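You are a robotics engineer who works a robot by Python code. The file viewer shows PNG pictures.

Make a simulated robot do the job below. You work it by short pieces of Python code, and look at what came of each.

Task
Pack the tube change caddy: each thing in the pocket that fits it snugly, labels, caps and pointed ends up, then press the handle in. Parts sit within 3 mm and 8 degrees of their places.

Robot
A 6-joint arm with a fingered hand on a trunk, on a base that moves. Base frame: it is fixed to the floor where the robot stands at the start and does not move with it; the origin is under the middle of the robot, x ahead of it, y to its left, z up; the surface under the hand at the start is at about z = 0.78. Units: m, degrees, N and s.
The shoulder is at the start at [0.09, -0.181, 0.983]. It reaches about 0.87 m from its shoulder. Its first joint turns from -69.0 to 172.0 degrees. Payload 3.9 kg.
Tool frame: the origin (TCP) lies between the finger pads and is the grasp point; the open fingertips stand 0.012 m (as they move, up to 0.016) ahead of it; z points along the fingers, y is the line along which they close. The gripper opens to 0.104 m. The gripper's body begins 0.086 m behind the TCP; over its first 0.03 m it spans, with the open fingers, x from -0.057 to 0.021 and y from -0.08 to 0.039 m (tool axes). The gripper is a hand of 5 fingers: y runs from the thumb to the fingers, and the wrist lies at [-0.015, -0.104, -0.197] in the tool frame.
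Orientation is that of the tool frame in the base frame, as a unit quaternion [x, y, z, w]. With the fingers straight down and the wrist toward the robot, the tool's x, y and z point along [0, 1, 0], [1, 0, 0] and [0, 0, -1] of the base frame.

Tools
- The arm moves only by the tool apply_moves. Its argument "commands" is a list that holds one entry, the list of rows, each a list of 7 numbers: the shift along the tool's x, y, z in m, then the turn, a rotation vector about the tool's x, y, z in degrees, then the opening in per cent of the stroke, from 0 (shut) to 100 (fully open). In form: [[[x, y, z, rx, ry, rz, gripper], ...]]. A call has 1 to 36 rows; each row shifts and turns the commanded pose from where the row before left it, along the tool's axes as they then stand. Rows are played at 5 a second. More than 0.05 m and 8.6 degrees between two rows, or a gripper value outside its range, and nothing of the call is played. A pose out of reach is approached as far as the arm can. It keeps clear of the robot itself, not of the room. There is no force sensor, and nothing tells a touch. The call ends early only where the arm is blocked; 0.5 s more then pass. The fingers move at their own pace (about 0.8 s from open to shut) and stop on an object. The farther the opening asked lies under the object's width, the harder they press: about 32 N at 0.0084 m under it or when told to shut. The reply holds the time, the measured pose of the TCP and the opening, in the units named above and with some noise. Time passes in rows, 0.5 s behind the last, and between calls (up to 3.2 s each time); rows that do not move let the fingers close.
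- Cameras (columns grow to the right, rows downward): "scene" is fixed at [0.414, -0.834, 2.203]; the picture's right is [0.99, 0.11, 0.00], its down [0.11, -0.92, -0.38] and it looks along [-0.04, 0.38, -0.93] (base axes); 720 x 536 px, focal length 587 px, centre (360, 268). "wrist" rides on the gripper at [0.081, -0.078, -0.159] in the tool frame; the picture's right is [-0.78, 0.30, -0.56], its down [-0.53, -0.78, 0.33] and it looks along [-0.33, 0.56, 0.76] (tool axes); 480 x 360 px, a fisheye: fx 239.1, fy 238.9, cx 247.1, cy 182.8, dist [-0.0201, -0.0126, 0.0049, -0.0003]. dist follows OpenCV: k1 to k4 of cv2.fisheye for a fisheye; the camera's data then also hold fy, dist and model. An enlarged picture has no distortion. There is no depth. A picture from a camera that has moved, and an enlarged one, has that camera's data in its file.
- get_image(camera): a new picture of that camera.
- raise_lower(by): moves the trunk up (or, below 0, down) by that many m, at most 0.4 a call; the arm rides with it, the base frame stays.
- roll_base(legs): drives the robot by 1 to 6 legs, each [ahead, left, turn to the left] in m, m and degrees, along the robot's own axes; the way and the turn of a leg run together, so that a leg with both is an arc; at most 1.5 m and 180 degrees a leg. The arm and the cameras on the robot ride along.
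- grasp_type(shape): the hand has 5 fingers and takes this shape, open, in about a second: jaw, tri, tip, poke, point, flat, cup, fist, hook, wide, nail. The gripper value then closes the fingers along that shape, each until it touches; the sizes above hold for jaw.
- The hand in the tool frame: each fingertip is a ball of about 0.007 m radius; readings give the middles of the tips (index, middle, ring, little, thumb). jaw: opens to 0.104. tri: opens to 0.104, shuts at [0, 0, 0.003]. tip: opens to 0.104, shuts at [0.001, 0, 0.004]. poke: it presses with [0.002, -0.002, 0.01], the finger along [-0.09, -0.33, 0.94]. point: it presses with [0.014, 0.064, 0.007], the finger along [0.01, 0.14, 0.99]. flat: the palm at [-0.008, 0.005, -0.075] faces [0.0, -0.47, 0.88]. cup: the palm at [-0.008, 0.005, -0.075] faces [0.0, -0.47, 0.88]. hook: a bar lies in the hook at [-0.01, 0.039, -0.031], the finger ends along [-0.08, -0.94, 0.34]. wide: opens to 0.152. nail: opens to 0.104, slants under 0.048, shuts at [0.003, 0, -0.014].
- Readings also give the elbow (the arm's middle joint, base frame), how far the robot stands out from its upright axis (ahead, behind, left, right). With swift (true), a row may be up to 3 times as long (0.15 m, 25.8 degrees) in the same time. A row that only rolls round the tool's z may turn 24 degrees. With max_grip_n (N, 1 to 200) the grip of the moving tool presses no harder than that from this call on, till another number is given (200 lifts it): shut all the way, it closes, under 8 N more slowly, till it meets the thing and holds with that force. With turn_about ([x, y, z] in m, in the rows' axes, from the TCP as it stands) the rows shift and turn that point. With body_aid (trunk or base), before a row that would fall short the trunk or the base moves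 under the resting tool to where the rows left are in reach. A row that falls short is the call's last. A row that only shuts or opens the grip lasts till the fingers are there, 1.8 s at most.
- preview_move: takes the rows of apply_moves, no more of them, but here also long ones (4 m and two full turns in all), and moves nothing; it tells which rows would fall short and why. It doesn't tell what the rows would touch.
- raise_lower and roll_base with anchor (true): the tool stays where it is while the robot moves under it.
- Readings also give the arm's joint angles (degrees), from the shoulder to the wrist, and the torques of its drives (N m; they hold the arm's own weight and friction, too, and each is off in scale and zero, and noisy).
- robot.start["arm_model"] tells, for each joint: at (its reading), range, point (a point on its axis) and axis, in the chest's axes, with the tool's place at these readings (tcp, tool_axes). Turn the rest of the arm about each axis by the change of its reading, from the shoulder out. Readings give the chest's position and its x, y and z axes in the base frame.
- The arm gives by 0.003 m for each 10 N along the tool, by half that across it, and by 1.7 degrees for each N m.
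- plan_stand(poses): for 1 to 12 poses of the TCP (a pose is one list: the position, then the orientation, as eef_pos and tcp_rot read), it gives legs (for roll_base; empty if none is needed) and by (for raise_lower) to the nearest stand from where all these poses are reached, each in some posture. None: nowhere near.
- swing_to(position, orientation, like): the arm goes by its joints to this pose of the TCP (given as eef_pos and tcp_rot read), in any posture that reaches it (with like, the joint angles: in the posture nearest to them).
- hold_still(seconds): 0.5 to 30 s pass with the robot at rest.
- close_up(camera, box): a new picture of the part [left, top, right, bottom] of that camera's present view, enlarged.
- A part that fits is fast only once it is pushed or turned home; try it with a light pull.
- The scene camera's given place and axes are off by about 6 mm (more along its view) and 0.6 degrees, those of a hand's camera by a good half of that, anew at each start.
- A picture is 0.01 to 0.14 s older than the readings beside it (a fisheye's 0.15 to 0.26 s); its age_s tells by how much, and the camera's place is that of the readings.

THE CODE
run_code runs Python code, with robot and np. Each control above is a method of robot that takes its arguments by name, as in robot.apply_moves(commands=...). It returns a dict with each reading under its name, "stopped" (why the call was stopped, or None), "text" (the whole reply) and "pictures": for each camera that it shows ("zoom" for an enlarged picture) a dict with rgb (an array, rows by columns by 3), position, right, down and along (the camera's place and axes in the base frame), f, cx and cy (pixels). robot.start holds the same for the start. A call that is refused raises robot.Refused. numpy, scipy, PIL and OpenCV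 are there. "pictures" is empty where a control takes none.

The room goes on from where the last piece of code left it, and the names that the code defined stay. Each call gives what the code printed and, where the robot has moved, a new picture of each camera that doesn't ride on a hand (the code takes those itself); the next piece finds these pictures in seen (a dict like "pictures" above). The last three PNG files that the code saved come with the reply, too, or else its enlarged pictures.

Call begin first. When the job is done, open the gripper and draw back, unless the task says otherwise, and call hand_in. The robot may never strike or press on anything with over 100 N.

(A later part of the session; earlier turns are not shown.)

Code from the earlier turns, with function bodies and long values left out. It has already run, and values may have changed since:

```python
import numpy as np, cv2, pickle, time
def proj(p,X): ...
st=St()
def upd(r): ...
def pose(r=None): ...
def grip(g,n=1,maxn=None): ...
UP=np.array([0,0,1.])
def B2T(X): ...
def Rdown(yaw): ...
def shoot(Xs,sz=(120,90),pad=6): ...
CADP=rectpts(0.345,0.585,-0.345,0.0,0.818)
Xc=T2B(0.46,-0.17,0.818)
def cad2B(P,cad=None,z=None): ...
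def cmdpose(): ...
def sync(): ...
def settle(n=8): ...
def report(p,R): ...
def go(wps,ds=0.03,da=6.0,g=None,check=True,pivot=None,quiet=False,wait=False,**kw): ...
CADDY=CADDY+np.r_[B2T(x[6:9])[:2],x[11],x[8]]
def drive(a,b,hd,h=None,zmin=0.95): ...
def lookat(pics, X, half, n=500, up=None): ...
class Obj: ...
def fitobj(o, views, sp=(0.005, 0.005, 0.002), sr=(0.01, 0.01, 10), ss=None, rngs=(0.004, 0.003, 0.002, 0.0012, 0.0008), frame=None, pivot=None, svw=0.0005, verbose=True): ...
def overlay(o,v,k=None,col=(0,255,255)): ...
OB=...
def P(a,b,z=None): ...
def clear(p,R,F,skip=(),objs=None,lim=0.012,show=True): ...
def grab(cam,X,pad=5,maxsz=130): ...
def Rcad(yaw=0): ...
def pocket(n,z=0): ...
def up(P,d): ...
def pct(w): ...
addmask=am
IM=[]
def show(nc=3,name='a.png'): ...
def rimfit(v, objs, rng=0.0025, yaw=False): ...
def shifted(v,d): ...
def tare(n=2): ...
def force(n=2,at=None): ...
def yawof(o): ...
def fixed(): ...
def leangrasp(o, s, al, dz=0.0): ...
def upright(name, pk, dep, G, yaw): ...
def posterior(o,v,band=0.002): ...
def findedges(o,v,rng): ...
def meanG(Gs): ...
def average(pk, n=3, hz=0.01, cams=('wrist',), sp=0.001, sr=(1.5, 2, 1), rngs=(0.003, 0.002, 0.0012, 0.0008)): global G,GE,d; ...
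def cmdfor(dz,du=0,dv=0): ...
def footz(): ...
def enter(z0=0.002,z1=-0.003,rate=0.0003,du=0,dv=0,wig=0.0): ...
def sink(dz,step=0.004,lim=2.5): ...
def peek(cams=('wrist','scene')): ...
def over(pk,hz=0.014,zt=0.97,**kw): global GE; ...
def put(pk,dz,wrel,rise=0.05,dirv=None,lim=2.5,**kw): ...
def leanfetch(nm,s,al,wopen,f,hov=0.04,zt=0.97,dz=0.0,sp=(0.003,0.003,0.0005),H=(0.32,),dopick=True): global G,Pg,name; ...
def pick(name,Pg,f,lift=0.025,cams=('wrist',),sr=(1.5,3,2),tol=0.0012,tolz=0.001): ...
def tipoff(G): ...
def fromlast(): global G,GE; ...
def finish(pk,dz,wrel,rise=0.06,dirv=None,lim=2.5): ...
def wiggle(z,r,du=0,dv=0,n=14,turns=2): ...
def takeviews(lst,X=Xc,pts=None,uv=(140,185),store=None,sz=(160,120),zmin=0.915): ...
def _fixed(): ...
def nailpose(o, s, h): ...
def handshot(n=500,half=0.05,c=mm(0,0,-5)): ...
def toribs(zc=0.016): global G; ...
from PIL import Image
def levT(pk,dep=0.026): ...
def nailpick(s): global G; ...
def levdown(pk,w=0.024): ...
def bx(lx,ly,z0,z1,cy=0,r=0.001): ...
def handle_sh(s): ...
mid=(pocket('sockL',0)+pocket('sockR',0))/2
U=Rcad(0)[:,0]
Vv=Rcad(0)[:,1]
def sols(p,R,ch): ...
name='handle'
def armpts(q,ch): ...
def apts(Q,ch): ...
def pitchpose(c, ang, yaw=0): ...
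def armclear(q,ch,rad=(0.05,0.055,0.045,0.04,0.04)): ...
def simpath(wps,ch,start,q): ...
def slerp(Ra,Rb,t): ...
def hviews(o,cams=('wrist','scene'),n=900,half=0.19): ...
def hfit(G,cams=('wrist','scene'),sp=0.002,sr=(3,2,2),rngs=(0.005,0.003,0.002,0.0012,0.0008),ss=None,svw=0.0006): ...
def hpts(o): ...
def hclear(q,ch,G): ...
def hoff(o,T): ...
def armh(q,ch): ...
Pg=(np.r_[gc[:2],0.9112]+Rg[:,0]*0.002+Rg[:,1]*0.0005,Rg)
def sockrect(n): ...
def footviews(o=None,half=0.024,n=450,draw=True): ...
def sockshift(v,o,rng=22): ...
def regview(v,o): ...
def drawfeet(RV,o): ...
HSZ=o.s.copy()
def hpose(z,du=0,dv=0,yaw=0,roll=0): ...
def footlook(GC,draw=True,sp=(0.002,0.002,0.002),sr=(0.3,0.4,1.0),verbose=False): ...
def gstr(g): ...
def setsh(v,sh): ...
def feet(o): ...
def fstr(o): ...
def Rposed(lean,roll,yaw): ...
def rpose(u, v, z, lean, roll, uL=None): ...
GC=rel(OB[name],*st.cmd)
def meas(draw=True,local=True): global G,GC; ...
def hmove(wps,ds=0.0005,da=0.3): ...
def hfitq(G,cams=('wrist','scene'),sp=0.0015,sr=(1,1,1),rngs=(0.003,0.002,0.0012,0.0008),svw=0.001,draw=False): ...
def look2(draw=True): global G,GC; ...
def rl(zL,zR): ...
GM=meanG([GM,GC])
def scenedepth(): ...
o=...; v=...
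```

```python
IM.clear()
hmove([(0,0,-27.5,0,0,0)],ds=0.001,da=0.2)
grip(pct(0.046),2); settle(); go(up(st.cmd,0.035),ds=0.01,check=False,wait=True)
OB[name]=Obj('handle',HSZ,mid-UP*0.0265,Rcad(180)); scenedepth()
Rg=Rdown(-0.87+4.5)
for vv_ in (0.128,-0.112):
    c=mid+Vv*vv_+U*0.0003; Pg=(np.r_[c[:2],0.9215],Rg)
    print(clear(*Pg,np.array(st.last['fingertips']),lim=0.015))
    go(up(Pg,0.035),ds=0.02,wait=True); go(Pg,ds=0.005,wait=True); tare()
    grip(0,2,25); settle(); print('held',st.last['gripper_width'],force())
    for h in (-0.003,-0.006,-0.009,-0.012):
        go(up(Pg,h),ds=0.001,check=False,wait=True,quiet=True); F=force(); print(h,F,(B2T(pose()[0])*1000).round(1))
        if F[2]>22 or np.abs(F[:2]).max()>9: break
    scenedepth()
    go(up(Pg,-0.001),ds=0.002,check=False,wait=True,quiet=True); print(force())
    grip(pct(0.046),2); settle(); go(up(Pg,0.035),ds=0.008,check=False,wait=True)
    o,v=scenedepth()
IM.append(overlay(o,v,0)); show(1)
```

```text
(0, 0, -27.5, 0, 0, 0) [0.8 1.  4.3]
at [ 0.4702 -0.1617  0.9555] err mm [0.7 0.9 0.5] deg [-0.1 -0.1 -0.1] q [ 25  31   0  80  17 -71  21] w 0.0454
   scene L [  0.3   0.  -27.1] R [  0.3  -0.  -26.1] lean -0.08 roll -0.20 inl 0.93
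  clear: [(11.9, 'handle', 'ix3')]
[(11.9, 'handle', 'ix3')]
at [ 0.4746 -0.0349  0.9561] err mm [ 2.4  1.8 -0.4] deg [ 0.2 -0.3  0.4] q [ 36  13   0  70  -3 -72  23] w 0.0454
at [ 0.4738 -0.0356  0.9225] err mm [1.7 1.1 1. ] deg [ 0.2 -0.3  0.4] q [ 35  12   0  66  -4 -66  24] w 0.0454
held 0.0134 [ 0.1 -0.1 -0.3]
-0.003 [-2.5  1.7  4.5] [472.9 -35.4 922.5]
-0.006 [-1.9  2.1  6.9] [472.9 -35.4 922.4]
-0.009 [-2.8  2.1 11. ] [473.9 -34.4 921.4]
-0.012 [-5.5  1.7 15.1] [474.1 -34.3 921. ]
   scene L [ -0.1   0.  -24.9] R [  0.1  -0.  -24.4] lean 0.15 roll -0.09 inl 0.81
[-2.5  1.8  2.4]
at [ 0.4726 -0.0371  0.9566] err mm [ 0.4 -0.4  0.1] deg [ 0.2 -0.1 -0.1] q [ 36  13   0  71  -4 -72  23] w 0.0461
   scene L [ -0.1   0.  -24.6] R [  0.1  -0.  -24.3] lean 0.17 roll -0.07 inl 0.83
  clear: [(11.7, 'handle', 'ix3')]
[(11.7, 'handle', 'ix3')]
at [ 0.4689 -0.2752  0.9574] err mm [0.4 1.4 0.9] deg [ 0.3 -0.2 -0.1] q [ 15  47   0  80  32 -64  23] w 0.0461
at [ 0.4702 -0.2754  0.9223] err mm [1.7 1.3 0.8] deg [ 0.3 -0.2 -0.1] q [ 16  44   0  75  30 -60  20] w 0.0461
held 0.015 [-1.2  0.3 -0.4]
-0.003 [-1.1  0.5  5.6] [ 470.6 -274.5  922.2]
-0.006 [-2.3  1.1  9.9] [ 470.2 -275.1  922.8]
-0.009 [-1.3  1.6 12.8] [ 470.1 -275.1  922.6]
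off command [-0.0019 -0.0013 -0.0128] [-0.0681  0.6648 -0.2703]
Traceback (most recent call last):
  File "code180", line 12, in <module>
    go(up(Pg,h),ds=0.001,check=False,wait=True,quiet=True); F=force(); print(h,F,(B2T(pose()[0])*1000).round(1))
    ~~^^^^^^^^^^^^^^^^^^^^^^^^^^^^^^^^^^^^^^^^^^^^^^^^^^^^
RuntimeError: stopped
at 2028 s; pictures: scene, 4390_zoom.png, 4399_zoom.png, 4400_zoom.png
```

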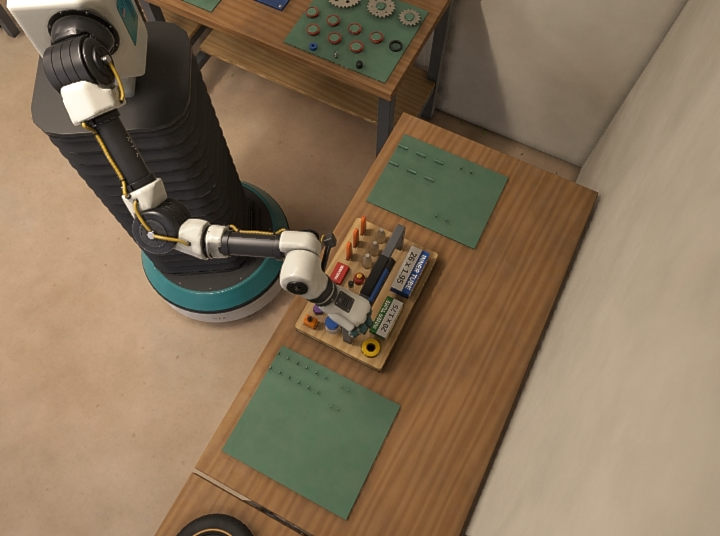

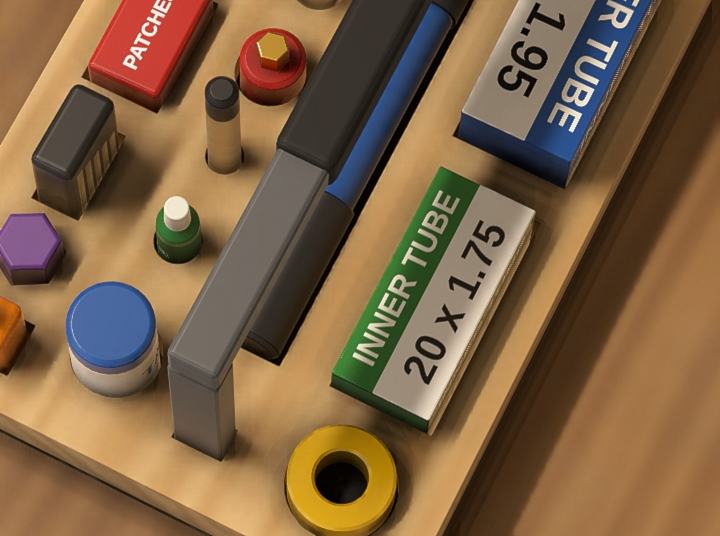

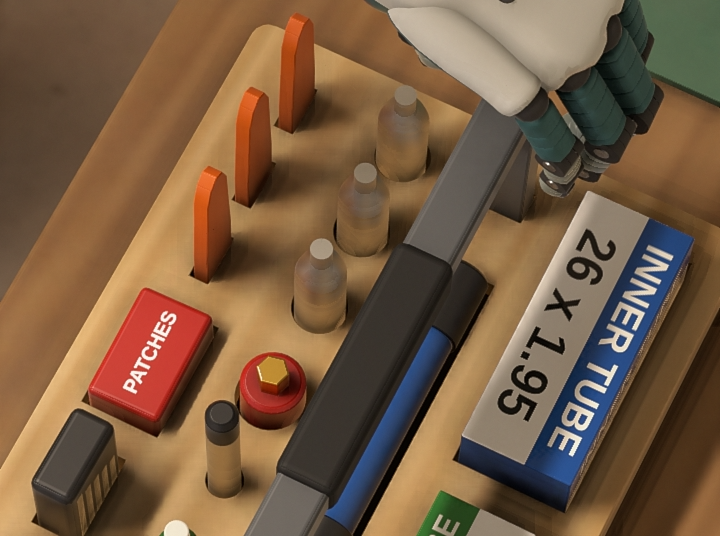

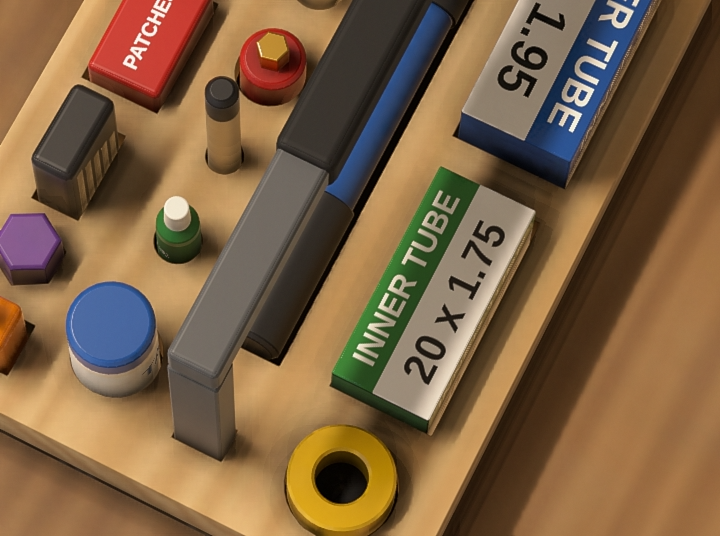

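```python
IM.clear()
print(st.last.get('stopped'),(B2T(st.cmd[0])*1000).round(1),(B2T(pose()[0])*1000).round(1),force())
try: print('cmdpose',(B2T(cmdpose()[0])*1000).round(1))
except Exception as e: print(e)
sync(); print((B2T(st.cmd[0])*1000).round(1))
go(up(Pg,-0.0005),ds=0.002,check=False,wait=True,quiet=True); print(force(),(B2T(pose()[0])*1000).round(1))
grip(pct(0.046),2); settle(); print(force(),(B2T(pose()[0])*1000).round(1))
go(up(Pg,0.06),ds=0.008,check=False,wait=True)
go((P(330,-330,1030),Rdown(0)),wait=True)
o,v=scenedepth(); IM.append(overlay(o,v,0)); show(1)
```

```text
None [ 470.1 -275.8  909.3] [ 470.4 -275.3  922.3] [-5.4  2.4 17.1]
cmdpose [ 470.3 -275.8  909.1]
[ 470.3 -275.8  909.1]
[ 3.9  1.9 -0.6] [ 469.6 -275.2  922.6]
[-0.2  0.   0.3] [ 468.2 -275.4  922.5]
at [ 0.471  -0.2783  0.9834] err mm [ 2.4 -1.7  1.9] deg [ 0.1 -0.1  0.3] q [ 16  50   0  83  34 -66  23] w 0.0464
PREVIEW: row 2, 3, 4 (row 2: the arm can't take that pose from this posture; short by 0.016 m and 0.0 degrees; the last pose is in reach with the trunk moved by -0.4 m; with body_aid the robot looks for a place from which the rows are in reach)
Traceback (most recent call last):
  File "code181", line 9, in <module>
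    go((P(330,-330,1030),Rdown(0)),wait=True)
    ~~^^^^^^^^^^^^^^^^^^^^^^^^^^^^^^^^^^^^^^^
RuntimeError: infeasible
at 2036 s; pictures: scene
```

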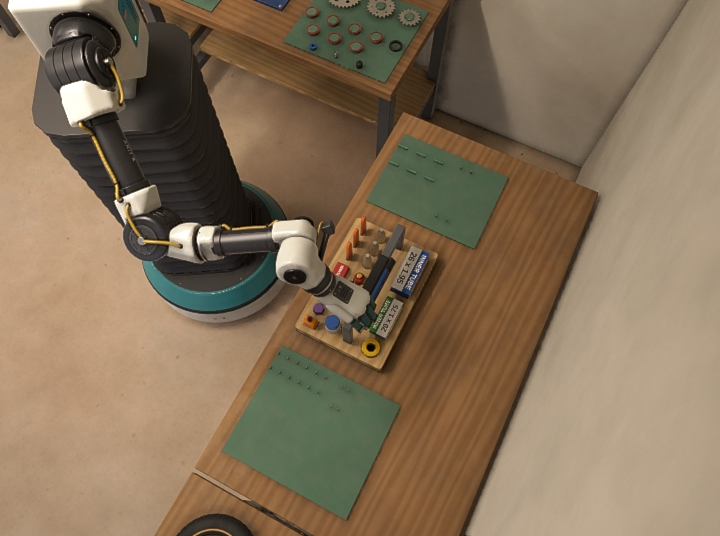

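```python
IM.clear()
go([(P(470,-200,1010),Rdown(3)),(P(360,-40,1030),Rdown(10))],wait=True)
o,v=scenedepth(); IM.append(overlay(o,v,0))
print(Xc.round(3),(B2T(Xc)*1000).round(0),CADP.shape)
FIN=[]
ALLP=np.vstack([CADP,CADP+UP*0.11])
takeviews([(10,0,0,0.38),(40,-10,0,0.36),(70,-20,0,0.36),(30,-35,10,0.38),(-10,-25,0,0.38),(60,-35,-20,0.38)],X=mid+UP*0.03,pts=ALLP,store=FIN,zmin=0.97)
print(len(FIN)); show(1)
```

```text
at [ 0.3571 -0.0375  1.0314] err mm [-2.9  2.5  1.4] deg [-0.  -0.2 -0.1] q [ 24  12   0 108  -1 -96  19] w 0.0464
   scene L [  0.3   0.  -27.1] R [  0.3   0.  -26.2] lean -0.10 roll -0.18 inl 0.85
[ 0.374 -0.317  0.818] [ 460. -170.  818.] (36, 3)
at [ 0.4244 -0.2658  1.0402] err mm [-2.2  1.6  0.6] deg [-0.  -0.2 -0.1] q [ -2  71   0 101  49 -61  37] w 0.0464
at [ 0.4627 -0.2876  1.0104] err mm [-3.4  1.6  1.4] deg [-0.   0.  -0.4] q [  7  67   0  80  84 -49 -24] w 0.0464
PREVIEW: row 3, 4 (row 3: the arm is stretched; short by 0.01 m and 5.0 degrees; no clear posture reaches the last pose from here; it does with the base 0.0 m ahead and -0.1 to the left and the trunk moved by -0.15; with body_aid the robot looks for a place from which the rows are in reach)
skip infeasible
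low, skip 30 -35 10 0.9538922255866913 []
PREVIEW: row 2, 3, 4, 5, 6, 7 (row 2: the arm can't take that pose from this posture; short by 0.018 m and 6.0 degrees; another posture of the arm reaches the last pose; with body_aid the robot looks for a place from which the rows are in reach)
skip infeasible
PREVIEW: row 3, 4, 5 (row 3: joint 4 at its end (1 is at the shoulder); short by 0.01 m and 3.0 degrees; another posture of the arm reaches the last pose; with body_aid the robot looks for a place from which the rows are in reach)
skip infeasible
2
at 2045 s; pictures: scene, a.png
```

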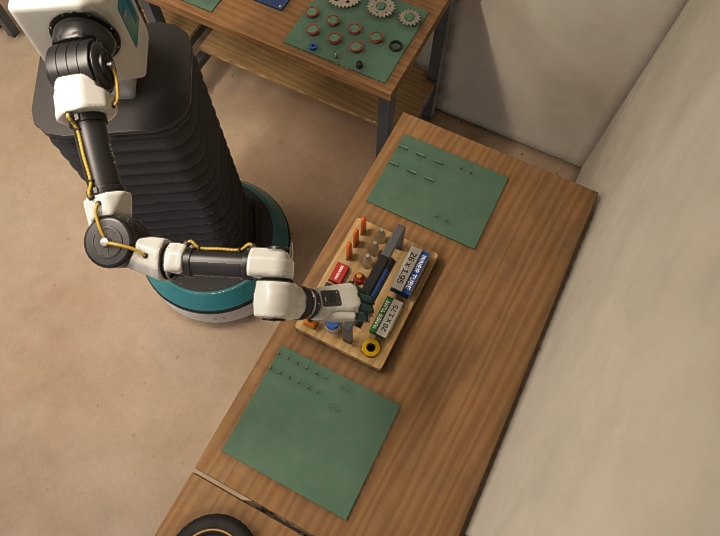

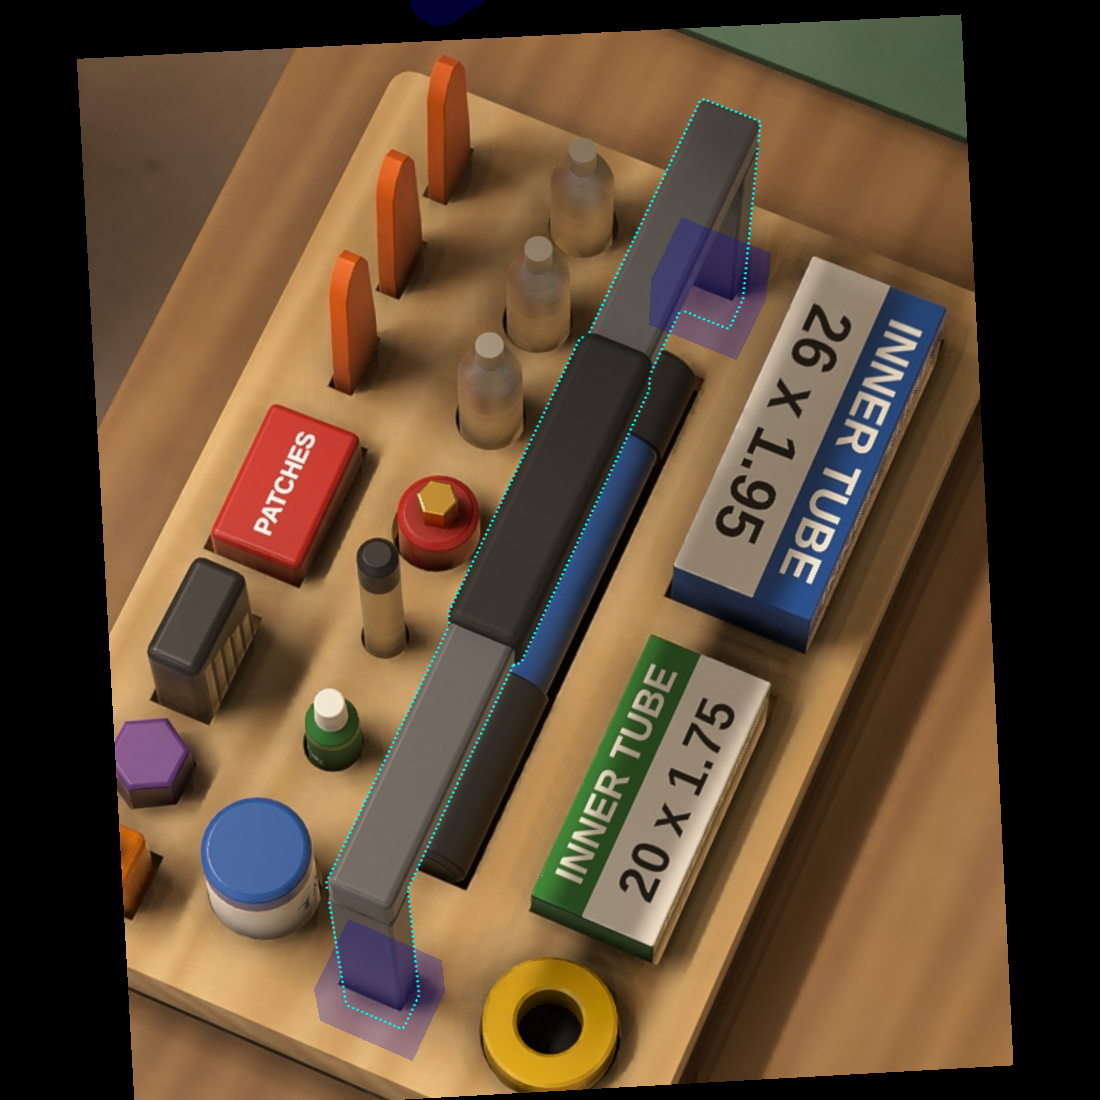

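```python
IM.clear()
Rf=np.stack([-(U*0.652+UP*0.758),Vv,U*0.758-UP*0.652],1); print(np.linalg.det(Rf).round(3))
go([(P(420,-200,1040),Rdown(30)),(P(330,-60,1030),slerp(Rdown(30),Rf,0.6))],wait=True)
for a_,b_,z_ in ((290,-20,960),(300,-130,975)):
    W=(P(a_,b_,z_),Rf); print(clear(*W,np.array(st.last['fingertips']),lim=0.05,show=False))
    try: go(W,wait=True)
    except RuntimeError as e: print(e); continue
    settle(); FIN.append(shoot(ALLP,(160,120)))
go((P(290,20,1030),Rf),wait=True)
SF=grab('scene',ALLP)
cc_=cad2B(np.array([[0.,0.]]))[0]+UP*0.02
for S in [f['tiles'] for f in FIN]+[SF]: IM.append(lookat(S,cc_,0.2,620)['rgb'])
show(3)
```

```text
1.0
at [ 0.3288 -0.0581  1.0314] err mm [-1.2  1.9  1.4] deg [-0.2 -0.2  0.1] q [  4  26   0 125  21 -75 -28] w 0.0464
[]
at [ 0.2895 -0.0184  0.9602] err mm [-0.5  1.6  0.2] deg [-0.3 -0.2 -0.1] q [ -8  12   0 124  19 -57 -69] w 0.0464
[]
at [ 0.2998 -0.1311  0.9759] err mm [-0.2 -1.1  0.9] deg [ 0.  -0.1  0.1] q [-31  57   0 124  15 -26 -26] w 0.0464
at [0.2904 0.0196 1.0302] err mm [ 0.4 -0.4  0.2] deg [ 0.  -0.1  0.1] q [  3   3   0 129  13 -74 -71] w 0.0464
at 2061 s; pictures: scene, a.png
```

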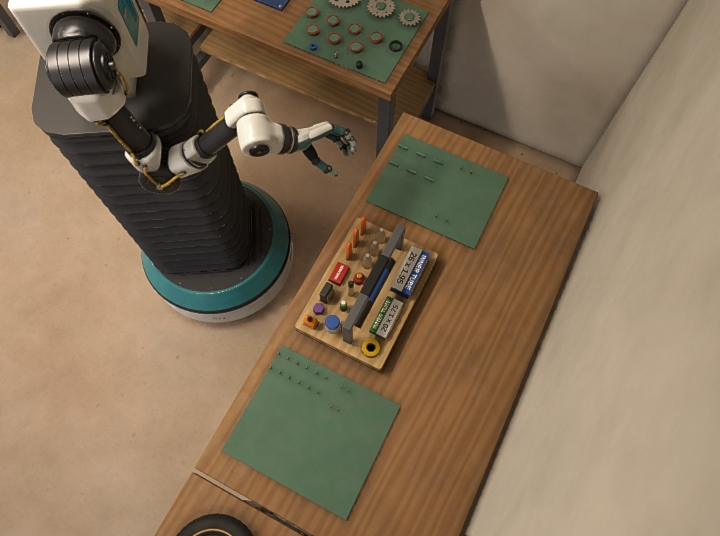

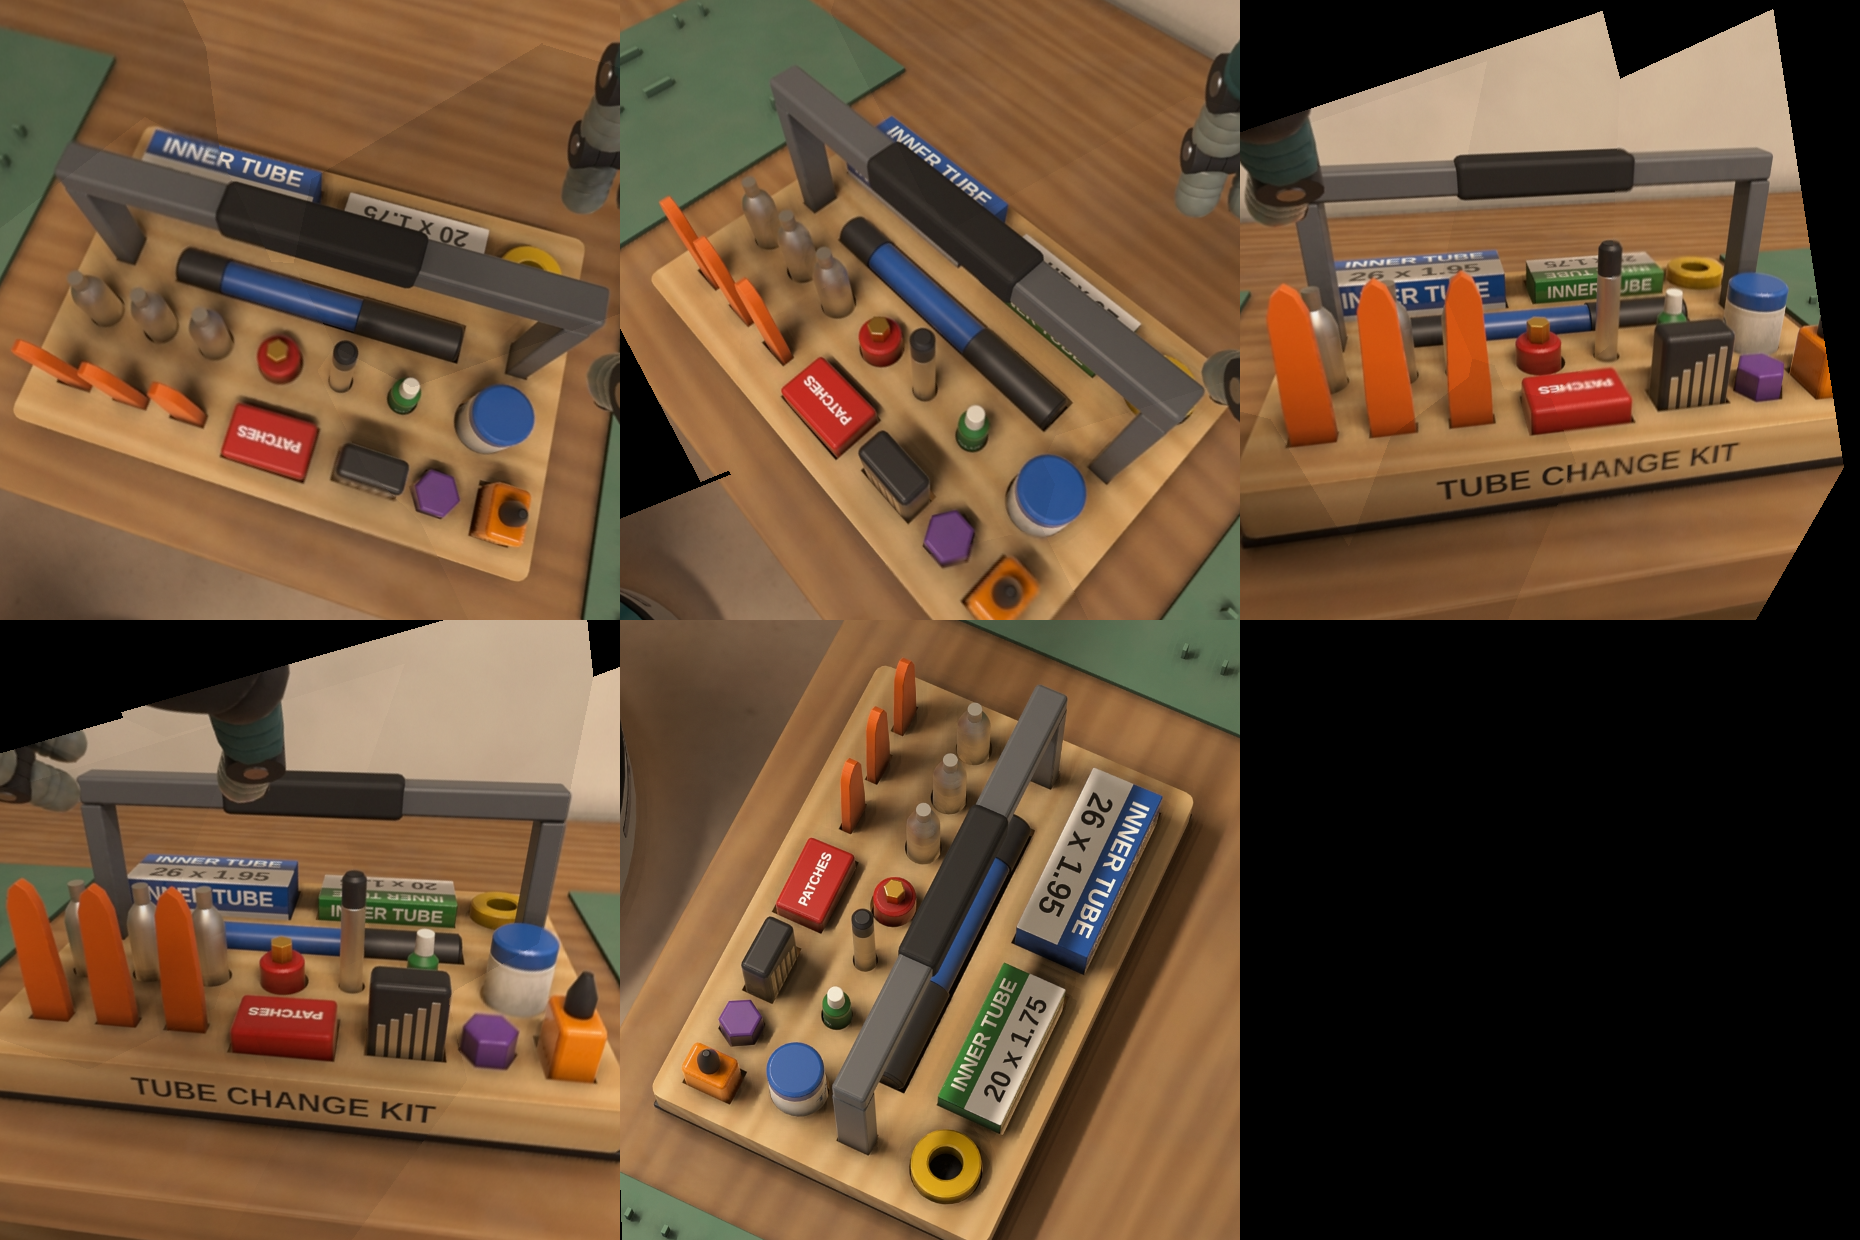

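```python
IM.clear()
PKOF={'big':'big','small':'small','tape':'tape','pump':'pump','coA':'co1','coB':'co2','coC':'co3','infl':'infl','gauge':'gauge','glue':'glue','jar':'jar','L3':'lev1','L2':'lev2','L1':'lev3','patch':'patch','multi':'multi','hex':'hex','orange':'orange'}
SETS=[f['tiles'] for f in FIN]+[SF]
def occl(v,me,below=True):
    m=np.zeros(v['rgb'].shape[:2],np.uint8); c=OB[me].ctr()[0]; dc=np.linalg.norm(c-v['position'])
    for k,x in OB.items():
        if k==me: continue
        for V in x.parts():
            if np.linalg.norm(V-v['position'],axis=1).min()<dc and ((V-v['position'])@v['along']).min()>0.02:
                V=V.copy(); V[:,2]=np.maximum(V[:,2],CADDY[3]); h=cv2.convexHull(np.clip(proj(v,V),-3000,3000).astype(np.int32)); cv2.fillConvexPoly(m,h,1); cv2.polylines(m,[h],True,1,12)
    V=np.vstack(OB[me].parts()).copy(); V1=V.copy(); V1[:,2]=np.minimum(V[:,2],CADDY[3]+0.002)
    lo=np.zeros_like(m); h=cv2.convexHull(proj(v,V1).astype(np.int32)); cv2.fillConvexPoly(lo,h,1); cv2.polylines(lo,[h],True,1,24)
    V2=V.copy(); V2[:,2]=np.maximum(V[:,2],CADDY[3]+0.005); hi_=np.zeros_like(m); h=cv2.convexHull(proj(v,V2).astype(np.int32)); cv2.fillConvexPoly(hi_,h,1); cv2.polylines(hi_,[h],True,1,14)
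    v['mask']=(m|(lo&(1-hi_))).astype(np.uint8); return v
DS=[]
for S in SETS:
    v=lookat(S,cc_,0.2,1400); v['mask']=np.zeros((1400,1400),np.uint8)
    try: d_,k=rimfit(v,list(OB.values())); 
    except Exception as e: d_,k=np.zeros(3),0; print(e)
    DS.append(d_); print((B2T(d_)*1000).round(1),k)
for nm,pk in PKOF.items():
    o=OB[nm]; c,r_=o.ctr(); vs_=[occl(shifted(lookat(S,c,r_+0.012,400),d_),nm) for S,d_ in zip(SETS,DS)]
    o2=fitobj(o,vs_,sp=(0.0015,0.0015,0.003),sr=(3,3,3),rngs=(0.003,0.002,0.0012),svw=0.0004,verbose=False)
    V=np.vstack(o2.parts()); c2=(o2.ctr()[0]); d_=c2-pocket(pk,0)
    tilt=np.degrees(np.arccos(np.abs(o2.R[2]).max()))
    print('%-7s off u,v %5.1f %5.1f  bottom %5.1f top %5.1f  tilt %.1f  inl %.2f'%(nm,d_@U*1000,d_@Vv*1000,(V[:,2].min()-CADDY[3])*1000,(V[:,2].max()-CADDY[3])*1000,tilt,o2.inl))
    IM.append(cv2.resize(overlay(o2,vs_[3],3),(300,300),interpolation=cv2.INTER_AREA))
show(6)
```

```text
[-1.8 -1.2  0. ] 68
[-2.3 -1.3  0. ] 107
[0.9 0.5 0. ] 24
[ 0.9 -0.8  0. ] 26
[ 0.3 -0.4  0. ] 164
big     off u,v  -0.9   0.9  bottom -27.6 top  26.8  tilt 0.4  inl 0.85
small   off u,v  -0.2   0.1  bottom -30.6 top  18.8  tilt 3.2  inl 0.85
tape    off u,v  -0.4   1.8  bottom  -9.4 top  11.7  tilt 3.0  inl 0.70
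pump    off u,v   0.5   0.2  bottom -13.6 top  12.5  tilt 0.2  inl 0.69
coA     off u,v  -0.3  -1.6  bottom -27.2 top  59.5  tilt 1.2  inl 0.61
coB     off u,v   0.5  -1.2  bottom -26.9 top  59.8  tilt 1.0  inl 0.52
coC     off u,v   0.3  -0.1  bottom -26.8 top  59.8  tilt 0.7  inl 0.47
infl    off u,v   0.5   0.1  bottom -15.6 top  28.9  tilt 2.8  inl 0.65
gauge   off u,v  -0.6   0.5  bottom -28.8 top  73.6  tilt 0.2  inl 0.53
glue    off u,v   0.4   0.3  bottom -23.3 top  40.9  tilt 0.8  inl 0.80
jar     off u,v   0.6  -0.1  bottom -27.0 top  41.7  tilt 1.3  inl 0.71
L3      off u,v   1.0  -1.8  bottom -29.8 top  81.6  tilt 0.1  inl 0.72
L2      off u,v   0.5  -0.8  bottom -29.4 top  82.1  tilt 0.4  inl 0.70
L1      off u,v   1.6  -1.1  bottom -29.6 top  81.8  tilt 0.1  inl 0.79
patch   off u,v   0.9  -0.9  bottom -12.1 top  14.3  tilt 0.7  inl 0.86
multi   off u,v   0.6   0.1  bottom -28.5 top  43.8  tilt 0.3  inl 0.77
hex     off u,v   0.9   0.6  bottom -17.4 top  16.5  tilt 0.7  inl 0.94
orange  off u,v  -0.0   0.2  bottom -28.2 top  53.2  tilt 1.5  inl 0.59
at 2061 s; pictures: a.png
```

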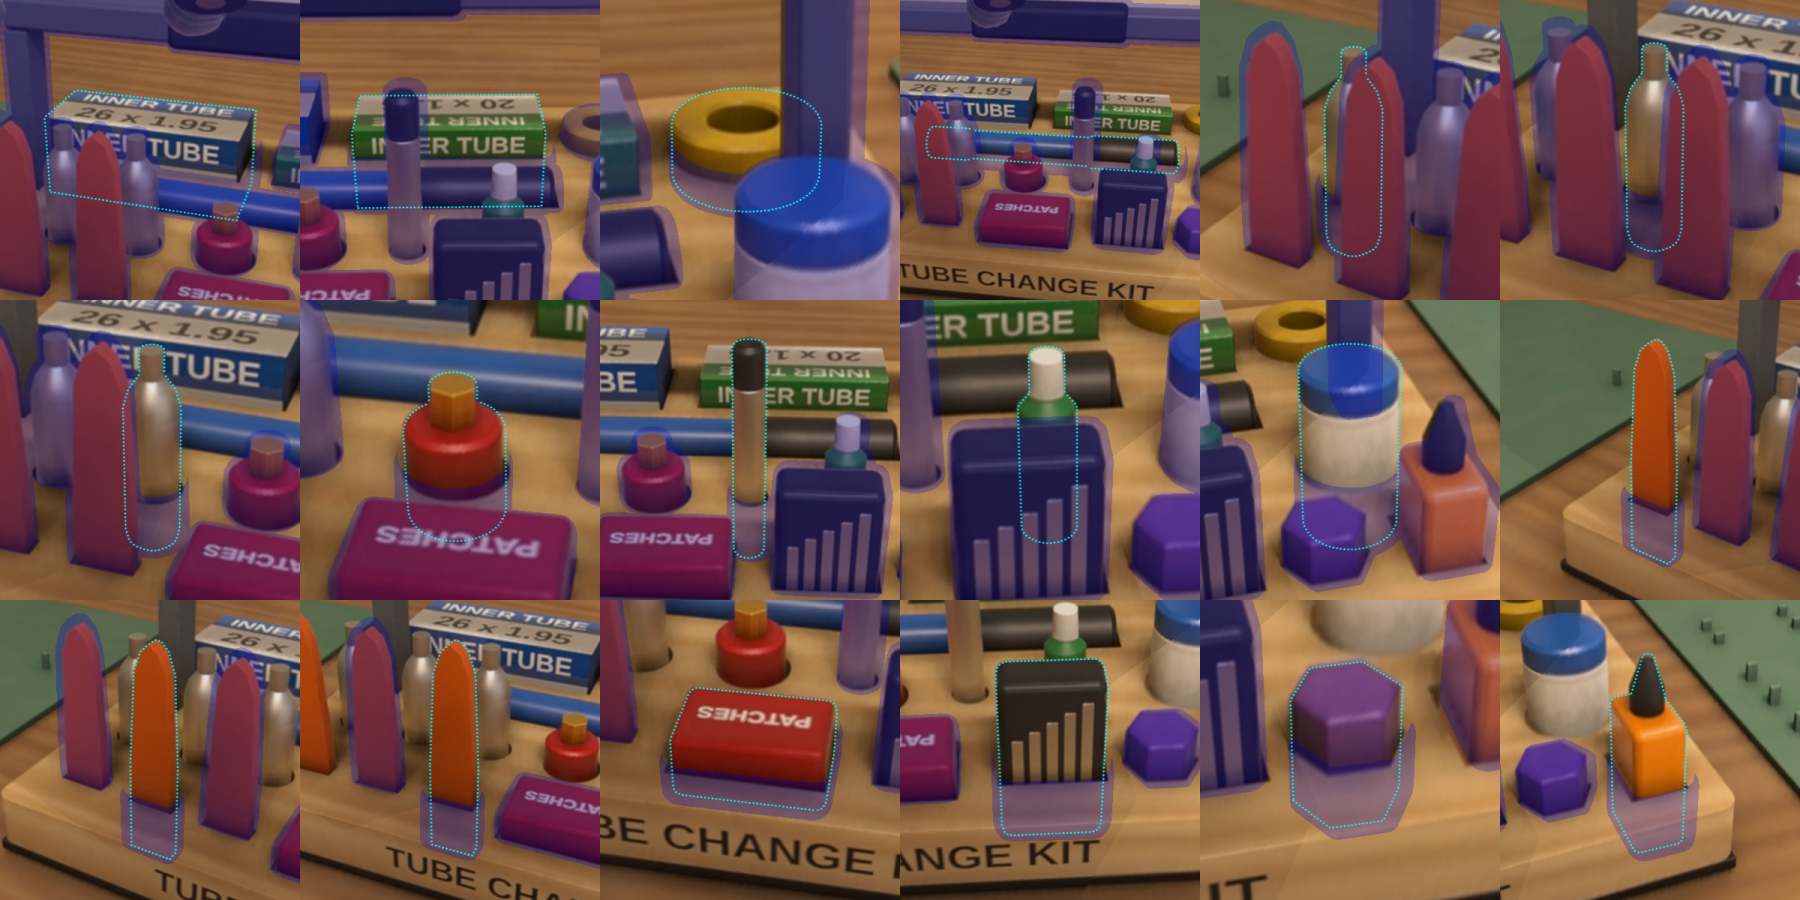

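```python
IM.clear()
go(up(st.cmd,0.03),g=100,wait=True)
drive(-0.38,-0.03,25,zmin=1.0)
upd(robot.hold_still(seconds=2.0))
s1=robot.get_image(camera='scene')['pictures']['scene']['rgb']; s0=robot.start['pictures']['scene']['rgb']
o,v=scenedepth(); print(st.last['gripper_width'],(B2T(pose()[0])*1000).round(0))
Image.fromarray(np.hstack([s0,s1])).resize((1872,697)).save('final.png')
```

```text
at [0.2905 0.0192 1.0606] err mm [ 0.5 -0.8  0.6] deg [-0.1 -0.1 -0.1] q [  7   3   0 132  13 -80 -70] w 0.0977
base [-0.381 -0.03  24.8  ] trunk 0.319 tcp [ 0.1629 -0.0438  1.0615]
   scene L [  0.3   0.  -26.8] R [  0.4   0.  -26. ] lean -0.10 roll -0.15 inl 0.88
0.0977 [ 163.  -44. 1062.]
at 2072 s; pictures: scene, final.png
```

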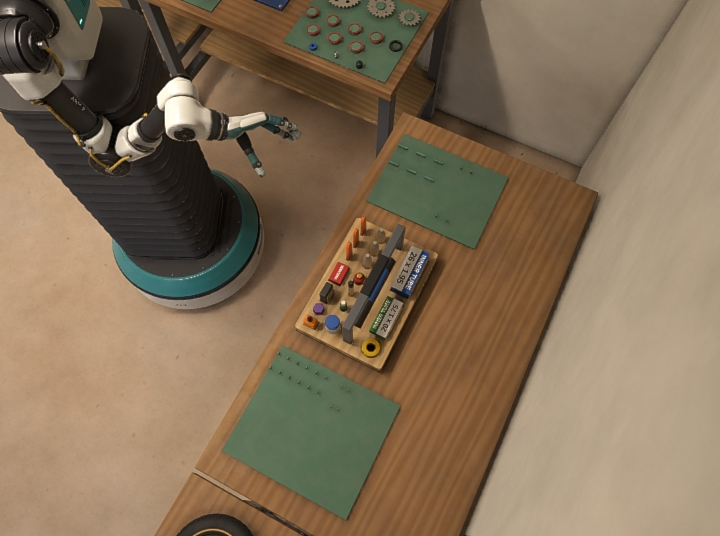

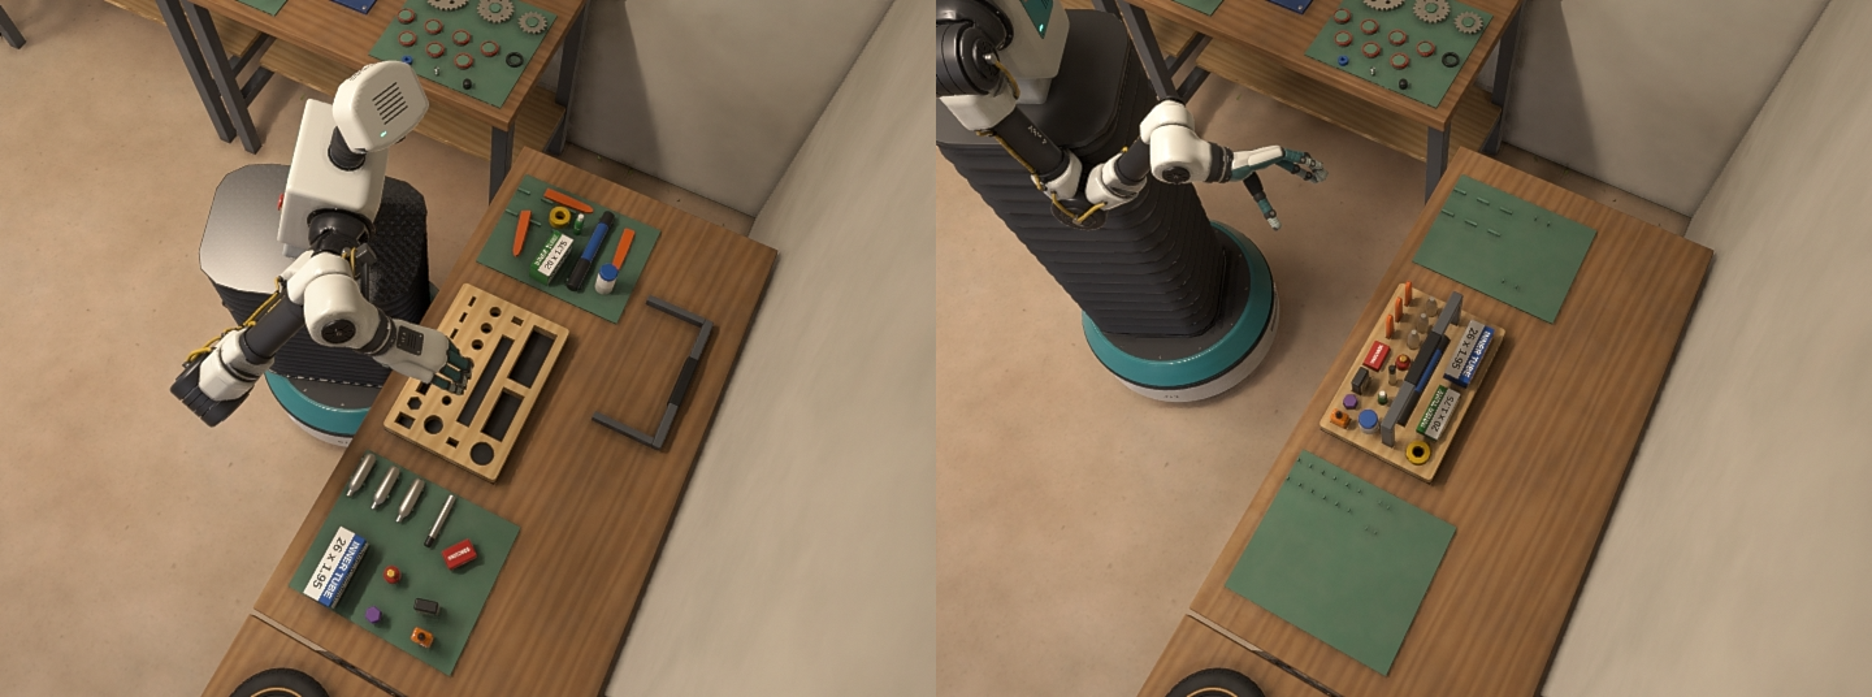

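Request:
hand_in()

```text
Handed in.
```

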